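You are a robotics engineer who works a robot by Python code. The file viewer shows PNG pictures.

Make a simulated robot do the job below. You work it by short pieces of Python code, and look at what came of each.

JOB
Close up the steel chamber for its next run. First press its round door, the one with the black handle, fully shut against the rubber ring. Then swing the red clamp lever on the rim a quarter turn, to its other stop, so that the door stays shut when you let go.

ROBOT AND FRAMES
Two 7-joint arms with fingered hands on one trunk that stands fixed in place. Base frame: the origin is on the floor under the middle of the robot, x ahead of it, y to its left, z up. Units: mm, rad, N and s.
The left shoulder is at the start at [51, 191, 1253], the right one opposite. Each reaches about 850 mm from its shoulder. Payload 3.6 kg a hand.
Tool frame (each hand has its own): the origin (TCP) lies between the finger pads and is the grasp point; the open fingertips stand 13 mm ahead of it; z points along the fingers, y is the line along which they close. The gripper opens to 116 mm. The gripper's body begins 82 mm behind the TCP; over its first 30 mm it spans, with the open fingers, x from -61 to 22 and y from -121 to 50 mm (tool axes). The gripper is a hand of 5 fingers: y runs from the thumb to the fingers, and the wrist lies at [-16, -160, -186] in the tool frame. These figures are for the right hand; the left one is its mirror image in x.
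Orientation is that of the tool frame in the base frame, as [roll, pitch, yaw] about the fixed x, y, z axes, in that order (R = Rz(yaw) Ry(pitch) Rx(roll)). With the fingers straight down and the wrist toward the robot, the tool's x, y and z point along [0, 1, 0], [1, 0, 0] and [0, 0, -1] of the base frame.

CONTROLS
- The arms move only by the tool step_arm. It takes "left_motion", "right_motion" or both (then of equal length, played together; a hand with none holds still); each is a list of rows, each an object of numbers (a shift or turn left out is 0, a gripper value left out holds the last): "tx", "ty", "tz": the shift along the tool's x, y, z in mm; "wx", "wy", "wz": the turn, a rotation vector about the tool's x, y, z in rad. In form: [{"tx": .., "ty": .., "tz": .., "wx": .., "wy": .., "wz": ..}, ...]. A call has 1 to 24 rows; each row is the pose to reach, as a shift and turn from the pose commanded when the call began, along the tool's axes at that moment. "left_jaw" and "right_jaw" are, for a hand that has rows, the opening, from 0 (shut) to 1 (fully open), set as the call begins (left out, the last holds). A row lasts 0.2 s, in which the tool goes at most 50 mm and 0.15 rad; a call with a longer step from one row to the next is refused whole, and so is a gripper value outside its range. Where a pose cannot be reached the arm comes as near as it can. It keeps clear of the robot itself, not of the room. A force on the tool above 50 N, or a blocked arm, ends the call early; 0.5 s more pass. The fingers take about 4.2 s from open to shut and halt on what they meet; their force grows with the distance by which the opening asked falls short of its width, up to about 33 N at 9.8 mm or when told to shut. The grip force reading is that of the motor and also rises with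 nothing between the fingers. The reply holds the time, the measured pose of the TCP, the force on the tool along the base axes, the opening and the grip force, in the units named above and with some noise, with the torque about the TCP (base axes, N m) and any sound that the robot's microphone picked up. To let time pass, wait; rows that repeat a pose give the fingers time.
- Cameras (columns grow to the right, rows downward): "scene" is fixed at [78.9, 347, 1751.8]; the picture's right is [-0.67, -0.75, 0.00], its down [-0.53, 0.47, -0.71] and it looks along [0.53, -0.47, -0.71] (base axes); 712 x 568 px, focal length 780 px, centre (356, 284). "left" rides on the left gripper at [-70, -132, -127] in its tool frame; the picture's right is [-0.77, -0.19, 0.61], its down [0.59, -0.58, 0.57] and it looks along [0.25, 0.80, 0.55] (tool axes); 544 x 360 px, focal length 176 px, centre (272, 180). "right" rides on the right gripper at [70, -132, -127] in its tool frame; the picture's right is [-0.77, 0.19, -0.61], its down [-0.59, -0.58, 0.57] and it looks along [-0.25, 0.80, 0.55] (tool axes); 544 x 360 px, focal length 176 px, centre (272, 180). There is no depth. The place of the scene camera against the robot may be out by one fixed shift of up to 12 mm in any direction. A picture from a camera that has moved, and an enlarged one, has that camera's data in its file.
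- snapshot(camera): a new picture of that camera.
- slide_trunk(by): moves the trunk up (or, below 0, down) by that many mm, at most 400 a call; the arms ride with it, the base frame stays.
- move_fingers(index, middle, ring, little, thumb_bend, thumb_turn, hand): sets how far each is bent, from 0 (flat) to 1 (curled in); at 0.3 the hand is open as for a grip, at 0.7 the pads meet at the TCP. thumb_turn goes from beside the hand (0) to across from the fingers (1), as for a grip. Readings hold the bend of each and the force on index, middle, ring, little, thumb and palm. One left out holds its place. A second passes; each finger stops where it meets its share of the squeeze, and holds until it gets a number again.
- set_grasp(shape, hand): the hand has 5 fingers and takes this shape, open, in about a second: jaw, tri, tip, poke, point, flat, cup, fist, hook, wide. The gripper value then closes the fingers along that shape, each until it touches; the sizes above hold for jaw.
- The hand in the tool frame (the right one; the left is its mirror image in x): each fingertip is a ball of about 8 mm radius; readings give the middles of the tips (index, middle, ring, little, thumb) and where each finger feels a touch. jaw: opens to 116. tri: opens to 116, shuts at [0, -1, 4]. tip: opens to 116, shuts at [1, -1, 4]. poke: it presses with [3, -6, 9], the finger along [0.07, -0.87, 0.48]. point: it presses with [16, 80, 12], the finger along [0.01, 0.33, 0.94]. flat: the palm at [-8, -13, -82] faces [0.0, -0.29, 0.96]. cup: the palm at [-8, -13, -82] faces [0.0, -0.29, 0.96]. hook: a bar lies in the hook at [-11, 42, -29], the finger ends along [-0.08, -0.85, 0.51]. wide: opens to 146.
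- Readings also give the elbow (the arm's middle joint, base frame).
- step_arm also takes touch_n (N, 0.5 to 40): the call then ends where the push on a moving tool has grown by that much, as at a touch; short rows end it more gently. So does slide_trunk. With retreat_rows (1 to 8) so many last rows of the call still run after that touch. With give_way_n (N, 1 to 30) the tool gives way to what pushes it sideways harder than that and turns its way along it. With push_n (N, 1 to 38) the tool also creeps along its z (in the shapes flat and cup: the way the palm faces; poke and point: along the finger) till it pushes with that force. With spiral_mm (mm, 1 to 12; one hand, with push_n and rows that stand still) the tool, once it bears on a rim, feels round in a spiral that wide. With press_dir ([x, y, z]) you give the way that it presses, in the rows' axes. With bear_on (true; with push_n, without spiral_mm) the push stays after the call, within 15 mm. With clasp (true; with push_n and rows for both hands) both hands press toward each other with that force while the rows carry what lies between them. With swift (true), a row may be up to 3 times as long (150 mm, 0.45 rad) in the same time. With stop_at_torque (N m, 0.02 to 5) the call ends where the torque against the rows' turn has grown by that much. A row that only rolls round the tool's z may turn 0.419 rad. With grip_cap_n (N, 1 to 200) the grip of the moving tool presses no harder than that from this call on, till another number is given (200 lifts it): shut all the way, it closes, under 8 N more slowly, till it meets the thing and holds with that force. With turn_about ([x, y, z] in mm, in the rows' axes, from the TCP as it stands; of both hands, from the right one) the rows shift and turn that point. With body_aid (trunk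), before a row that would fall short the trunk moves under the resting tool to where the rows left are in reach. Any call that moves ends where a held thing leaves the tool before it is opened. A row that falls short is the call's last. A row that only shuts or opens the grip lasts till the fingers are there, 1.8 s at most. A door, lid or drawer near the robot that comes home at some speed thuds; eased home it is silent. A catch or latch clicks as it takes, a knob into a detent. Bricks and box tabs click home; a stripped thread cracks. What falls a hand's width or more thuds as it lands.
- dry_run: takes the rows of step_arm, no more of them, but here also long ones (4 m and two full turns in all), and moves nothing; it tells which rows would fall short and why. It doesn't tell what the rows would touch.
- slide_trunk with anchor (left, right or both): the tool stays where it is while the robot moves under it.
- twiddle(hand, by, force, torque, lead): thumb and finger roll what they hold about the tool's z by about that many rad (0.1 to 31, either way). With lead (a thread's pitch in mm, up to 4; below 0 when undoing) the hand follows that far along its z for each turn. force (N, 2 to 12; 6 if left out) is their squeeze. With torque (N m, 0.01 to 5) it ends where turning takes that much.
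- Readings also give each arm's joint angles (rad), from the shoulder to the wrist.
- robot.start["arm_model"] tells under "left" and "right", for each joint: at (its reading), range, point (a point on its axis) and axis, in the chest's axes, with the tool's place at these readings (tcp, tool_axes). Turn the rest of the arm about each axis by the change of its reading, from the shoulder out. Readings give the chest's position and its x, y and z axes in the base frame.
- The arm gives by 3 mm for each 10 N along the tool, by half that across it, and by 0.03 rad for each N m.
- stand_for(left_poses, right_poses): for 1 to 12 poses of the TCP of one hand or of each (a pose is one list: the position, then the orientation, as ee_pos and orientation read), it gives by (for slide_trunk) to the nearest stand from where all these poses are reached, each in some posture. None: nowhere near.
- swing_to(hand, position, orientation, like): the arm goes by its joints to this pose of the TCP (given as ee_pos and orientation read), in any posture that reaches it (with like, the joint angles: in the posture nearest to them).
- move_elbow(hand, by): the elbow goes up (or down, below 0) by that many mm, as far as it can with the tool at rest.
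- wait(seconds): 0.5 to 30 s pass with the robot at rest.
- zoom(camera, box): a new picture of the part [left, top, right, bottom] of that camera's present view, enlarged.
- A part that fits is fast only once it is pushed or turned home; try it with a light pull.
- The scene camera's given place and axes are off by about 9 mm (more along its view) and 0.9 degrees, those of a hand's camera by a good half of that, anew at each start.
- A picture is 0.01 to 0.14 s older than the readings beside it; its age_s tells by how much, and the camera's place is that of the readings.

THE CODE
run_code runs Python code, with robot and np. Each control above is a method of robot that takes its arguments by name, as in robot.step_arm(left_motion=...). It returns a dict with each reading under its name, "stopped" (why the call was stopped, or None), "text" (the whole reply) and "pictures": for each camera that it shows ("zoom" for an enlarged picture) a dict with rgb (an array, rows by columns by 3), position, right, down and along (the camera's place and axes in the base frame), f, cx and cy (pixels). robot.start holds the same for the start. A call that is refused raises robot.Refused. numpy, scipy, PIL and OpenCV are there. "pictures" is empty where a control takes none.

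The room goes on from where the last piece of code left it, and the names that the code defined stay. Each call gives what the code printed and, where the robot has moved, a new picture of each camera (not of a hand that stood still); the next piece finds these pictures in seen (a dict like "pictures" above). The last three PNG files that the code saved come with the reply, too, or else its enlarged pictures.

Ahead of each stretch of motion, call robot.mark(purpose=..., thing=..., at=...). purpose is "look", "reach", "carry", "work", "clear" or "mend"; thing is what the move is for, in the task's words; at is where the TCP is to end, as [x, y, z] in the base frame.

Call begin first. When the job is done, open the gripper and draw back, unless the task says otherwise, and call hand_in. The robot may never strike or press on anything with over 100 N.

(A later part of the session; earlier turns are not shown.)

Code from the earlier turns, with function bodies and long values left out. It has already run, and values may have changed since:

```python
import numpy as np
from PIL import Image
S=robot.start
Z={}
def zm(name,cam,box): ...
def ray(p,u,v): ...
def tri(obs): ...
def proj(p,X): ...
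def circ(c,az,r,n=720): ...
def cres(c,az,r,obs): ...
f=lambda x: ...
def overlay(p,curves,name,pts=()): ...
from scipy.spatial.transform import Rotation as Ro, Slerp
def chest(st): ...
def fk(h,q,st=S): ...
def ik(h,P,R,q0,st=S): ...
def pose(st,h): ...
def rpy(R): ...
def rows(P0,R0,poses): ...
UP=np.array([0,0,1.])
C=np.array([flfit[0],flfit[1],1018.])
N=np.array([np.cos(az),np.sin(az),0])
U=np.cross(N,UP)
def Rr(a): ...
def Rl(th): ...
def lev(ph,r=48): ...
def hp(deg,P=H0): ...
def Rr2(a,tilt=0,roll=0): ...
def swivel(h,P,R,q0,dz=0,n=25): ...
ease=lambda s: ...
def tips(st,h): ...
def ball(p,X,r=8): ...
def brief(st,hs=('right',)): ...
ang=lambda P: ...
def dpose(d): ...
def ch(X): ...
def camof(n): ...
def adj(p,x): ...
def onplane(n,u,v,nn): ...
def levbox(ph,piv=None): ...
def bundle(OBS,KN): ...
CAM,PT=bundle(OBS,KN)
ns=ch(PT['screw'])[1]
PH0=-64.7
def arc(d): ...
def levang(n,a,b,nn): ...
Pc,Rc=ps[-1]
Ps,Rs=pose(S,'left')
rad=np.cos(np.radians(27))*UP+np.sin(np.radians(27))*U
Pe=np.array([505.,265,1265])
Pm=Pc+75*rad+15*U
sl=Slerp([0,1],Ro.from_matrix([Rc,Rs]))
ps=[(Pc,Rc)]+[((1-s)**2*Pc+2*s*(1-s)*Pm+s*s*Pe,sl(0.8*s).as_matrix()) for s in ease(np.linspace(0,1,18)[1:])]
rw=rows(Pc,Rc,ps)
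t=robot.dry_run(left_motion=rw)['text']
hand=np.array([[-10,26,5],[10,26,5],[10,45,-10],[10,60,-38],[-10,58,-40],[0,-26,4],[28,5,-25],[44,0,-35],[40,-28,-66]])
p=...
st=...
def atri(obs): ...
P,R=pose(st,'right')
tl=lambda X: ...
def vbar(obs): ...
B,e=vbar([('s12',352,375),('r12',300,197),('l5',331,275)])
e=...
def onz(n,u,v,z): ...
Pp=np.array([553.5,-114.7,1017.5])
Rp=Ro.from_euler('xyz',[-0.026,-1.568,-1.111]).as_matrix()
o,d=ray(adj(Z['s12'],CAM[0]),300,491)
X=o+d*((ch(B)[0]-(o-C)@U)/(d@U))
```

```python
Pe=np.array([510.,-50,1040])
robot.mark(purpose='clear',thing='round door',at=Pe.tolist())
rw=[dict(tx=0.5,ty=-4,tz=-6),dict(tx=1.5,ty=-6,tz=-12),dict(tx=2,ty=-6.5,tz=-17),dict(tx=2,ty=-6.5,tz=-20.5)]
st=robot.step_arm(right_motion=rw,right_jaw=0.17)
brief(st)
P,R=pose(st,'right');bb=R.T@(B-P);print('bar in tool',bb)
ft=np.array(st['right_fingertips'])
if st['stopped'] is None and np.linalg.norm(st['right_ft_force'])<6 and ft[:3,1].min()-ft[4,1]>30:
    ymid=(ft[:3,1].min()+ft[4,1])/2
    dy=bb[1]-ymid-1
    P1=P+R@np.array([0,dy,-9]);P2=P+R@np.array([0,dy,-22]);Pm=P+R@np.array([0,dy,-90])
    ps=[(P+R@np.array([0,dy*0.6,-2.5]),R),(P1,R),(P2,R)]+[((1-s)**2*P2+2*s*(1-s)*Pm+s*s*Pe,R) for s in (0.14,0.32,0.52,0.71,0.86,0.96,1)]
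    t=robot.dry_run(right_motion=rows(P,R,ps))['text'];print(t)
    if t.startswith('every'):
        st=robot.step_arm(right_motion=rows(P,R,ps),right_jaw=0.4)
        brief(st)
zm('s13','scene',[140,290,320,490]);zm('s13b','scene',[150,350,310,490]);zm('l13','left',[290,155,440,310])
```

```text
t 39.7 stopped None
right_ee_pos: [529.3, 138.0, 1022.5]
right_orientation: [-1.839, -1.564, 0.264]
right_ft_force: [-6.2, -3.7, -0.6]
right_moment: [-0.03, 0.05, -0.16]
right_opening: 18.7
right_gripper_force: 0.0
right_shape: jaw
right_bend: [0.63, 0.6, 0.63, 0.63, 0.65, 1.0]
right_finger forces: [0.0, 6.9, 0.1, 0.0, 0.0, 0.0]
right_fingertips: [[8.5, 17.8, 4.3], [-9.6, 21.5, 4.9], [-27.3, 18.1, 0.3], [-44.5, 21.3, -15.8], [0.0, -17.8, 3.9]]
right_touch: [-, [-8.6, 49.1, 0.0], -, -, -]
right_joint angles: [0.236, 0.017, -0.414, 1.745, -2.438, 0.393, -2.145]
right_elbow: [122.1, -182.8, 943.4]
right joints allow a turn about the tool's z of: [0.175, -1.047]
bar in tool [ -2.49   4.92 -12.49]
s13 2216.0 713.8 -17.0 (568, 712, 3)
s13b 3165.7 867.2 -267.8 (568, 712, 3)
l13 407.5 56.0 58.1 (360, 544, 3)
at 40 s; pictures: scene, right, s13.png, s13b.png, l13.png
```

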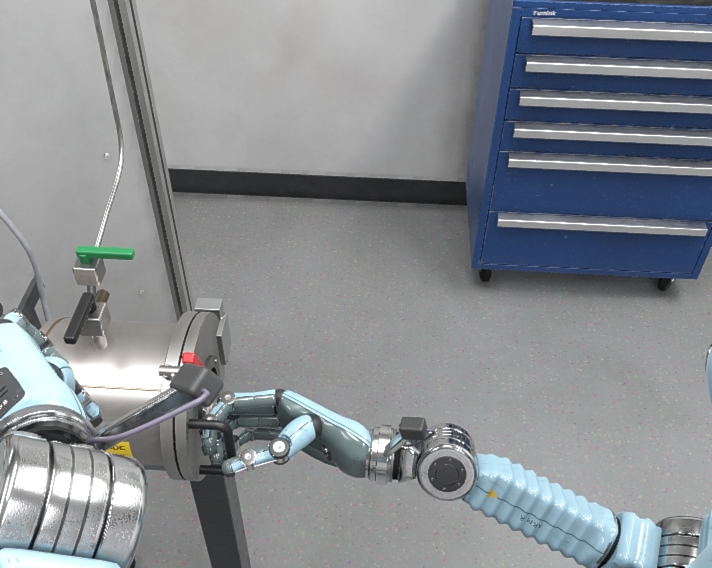

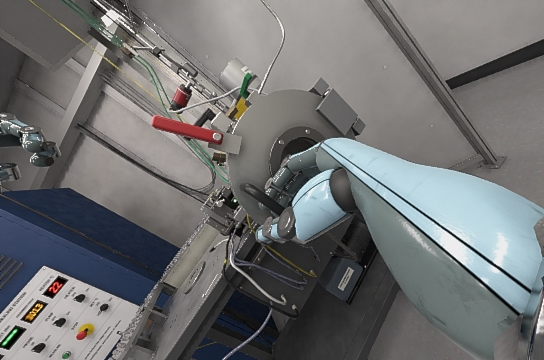

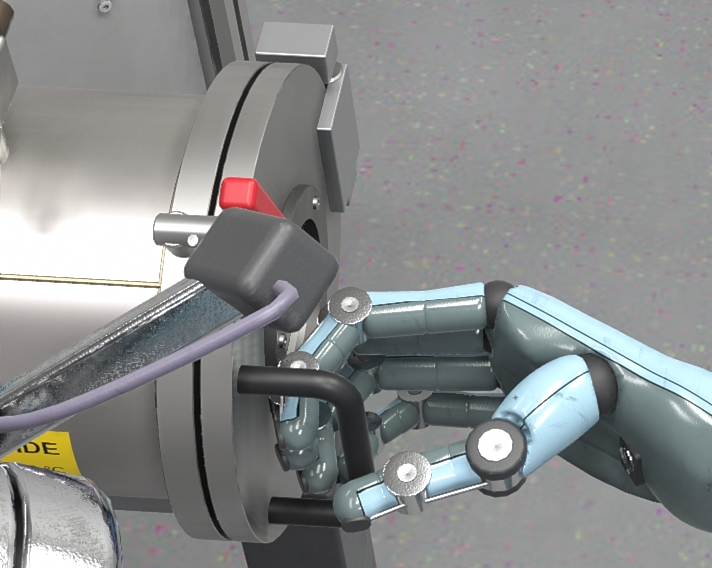

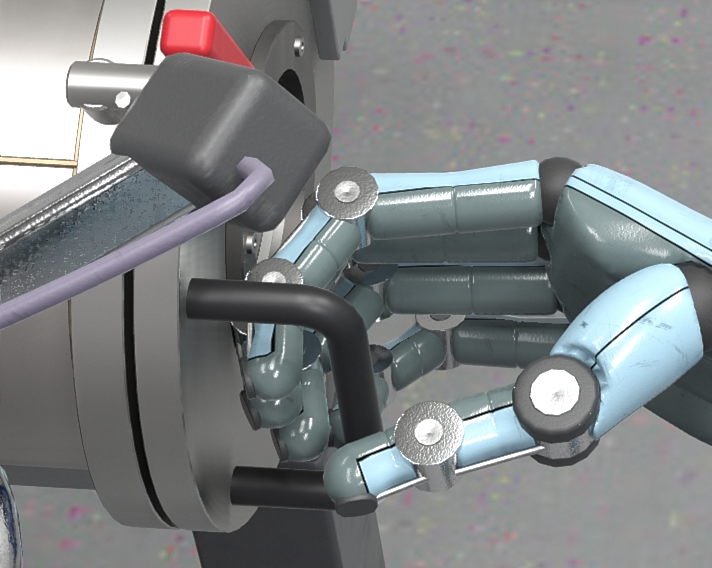

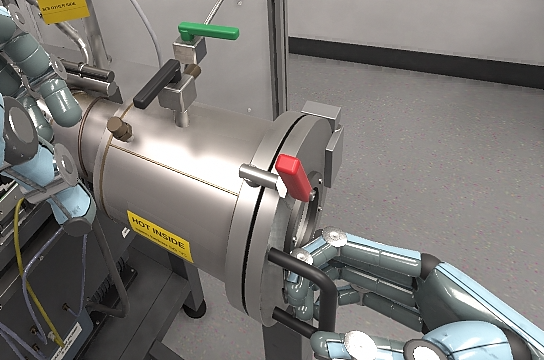

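```python
P,R=pose(st,'right')
P2=P+R@np.array([0,2.5,-28]);Pm=P+R@np.array([0,2.5,-95])
ps=[(P+R@np.array([0,-0.5,-8]),R),(P+R@np.array([0,1.5,-16]),R),(P2,R)]+[((1-s)**2*P2+2*s*(1-s)*Pm+s*s*Pe,R) for s in (0.14,0.32,0.52,0.71,0.86,0.96,1)]
t=robot.dry_run(right_motion=rows(P,R,ps))['text'];print(t)
if t.startswith('every'):
    robot.mark(purpose='clear',thing='round door',at=Pe.tolist())
    st=robot.step_arm(right_motion=rows(P,R,ps),right_jaw=0.6)
    brief(st,('left','right'))
a=zm('s14','scene',[150,350,310,490]);zm('l14','left',[290,155,440,310]);zm('r14','right',[160,110,320,260])
Image.fromarray(np.hstack([Z['s12']['rgb'][:,:420],a['rgb'][:,:420]])).save('cmp14.png')
```

```text
every row is in reach
right fingertips at the last pose, as now bent (base frame): [[530.0, -44.0, 1047.0], [534.0, -44.0, 1030.0], [530.0, -49.0, 1012.0], [533.0, -65.0, 995.0], [493.0, -45.0, 1039.0]]
t 42.1 stopped None
left_ee_pos: [508.6, 270.6, 1262.6]
left_orientation: [2.997, 0.388, 1.645]
left_ft_force: [0.0, 0.1, -0.8]
left_moment: [-0.04, 0.03, -0.05]
left_opening: 35.7
left_gripper_force: 0.1
left_shape: tri
left_bend: [0.58, 0.58, 0.95, 0.96, 0.58, 1.0]
left_finger forces: [0.1, 0.0, 0.0, 0.0, 0.0, 0.0]
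left_fingertips: [[-9.0, 25.0, 4.2], [10.4, 24.9, 3.9], [26.5, -27.3, -51.0], [36.1, -28.5, -60.3], [-0.8, -25.9, 4.1]]
left_joint angles: [-0.07, 1.948, 0.456, 2.086, 1.48, -0.75, 1.145]
left_elbow: [72.2, 478.9, 1370.8]
right_ee_pos: [512.8, -50.5, 1039.2]
right_orientation: [-2.513, -1.567, 0.941]
right_ft_force: [-0.5, 0.2, -0.3]
right_moment: [0.03, -0.04, -0.01]
right_opening: 70.2
right_gripper_force: 0.1
right_shape: jaw
right_bend: [0.46, 0.46, 0.46, 0.46, 0.46, 0.99]
right_finger forces: [0.0, 0.0, 0.0, 0.0, 0.0, 0.0]
right_fingertips: [[7.3, 41.7, 5.1], [-8.7, 43.3, 5.2], [-27.5, 43.3, -0.2], [-45.0, 46.2, -16.1], [0.6, -44.0, 4.5]]
right_joint angles: [0.173, 0.71, -0.407, 1.95, -1.674, 0.187, -2.328]
right_elbow: [102.8, -383.9, 1009.1]
right joints allow a turn about the tool's z of: [0.0, 0.0]
s14 3165.7 867.2 -267.8 (568, 712, 3)
l14 407.5 56.0 58.1 (360, 544, 3)
r14 421.1 348.8 168.0 (360, 544, 3)
at 42 s; pictures: scene, right, l14.png, r14.png, cmp14.png
```

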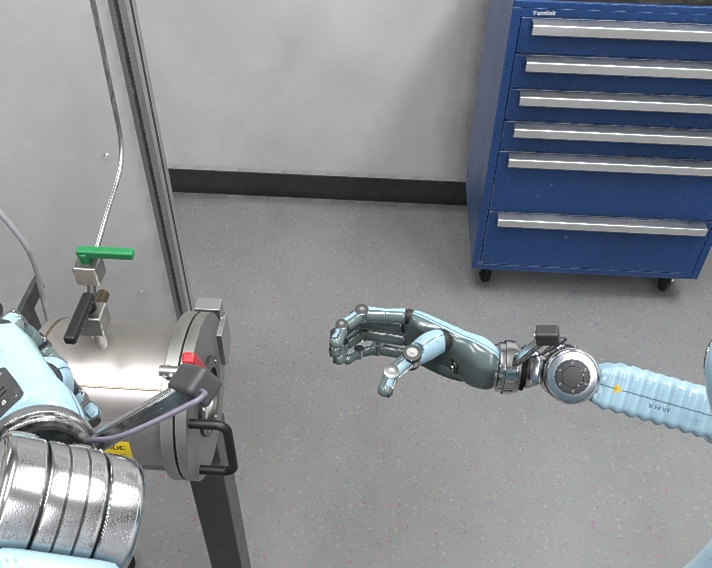

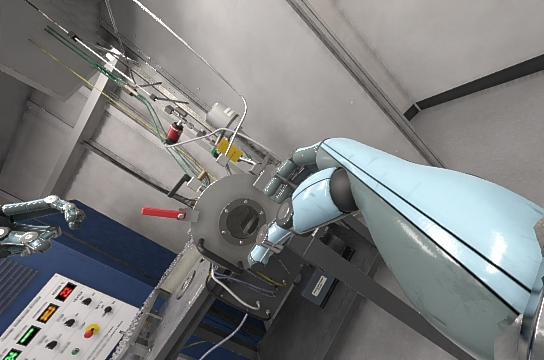

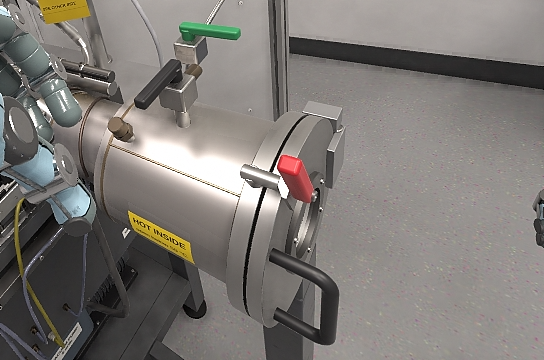

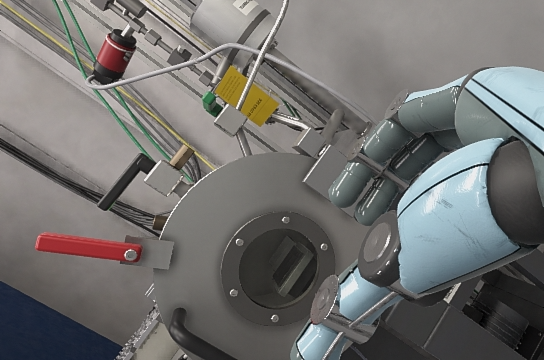

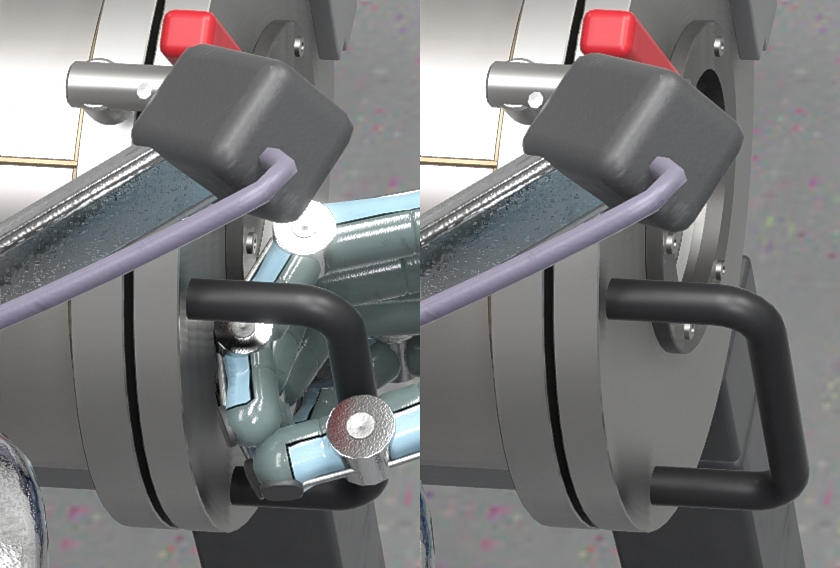

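Request:
hand_in()

```text
Handed in.
```

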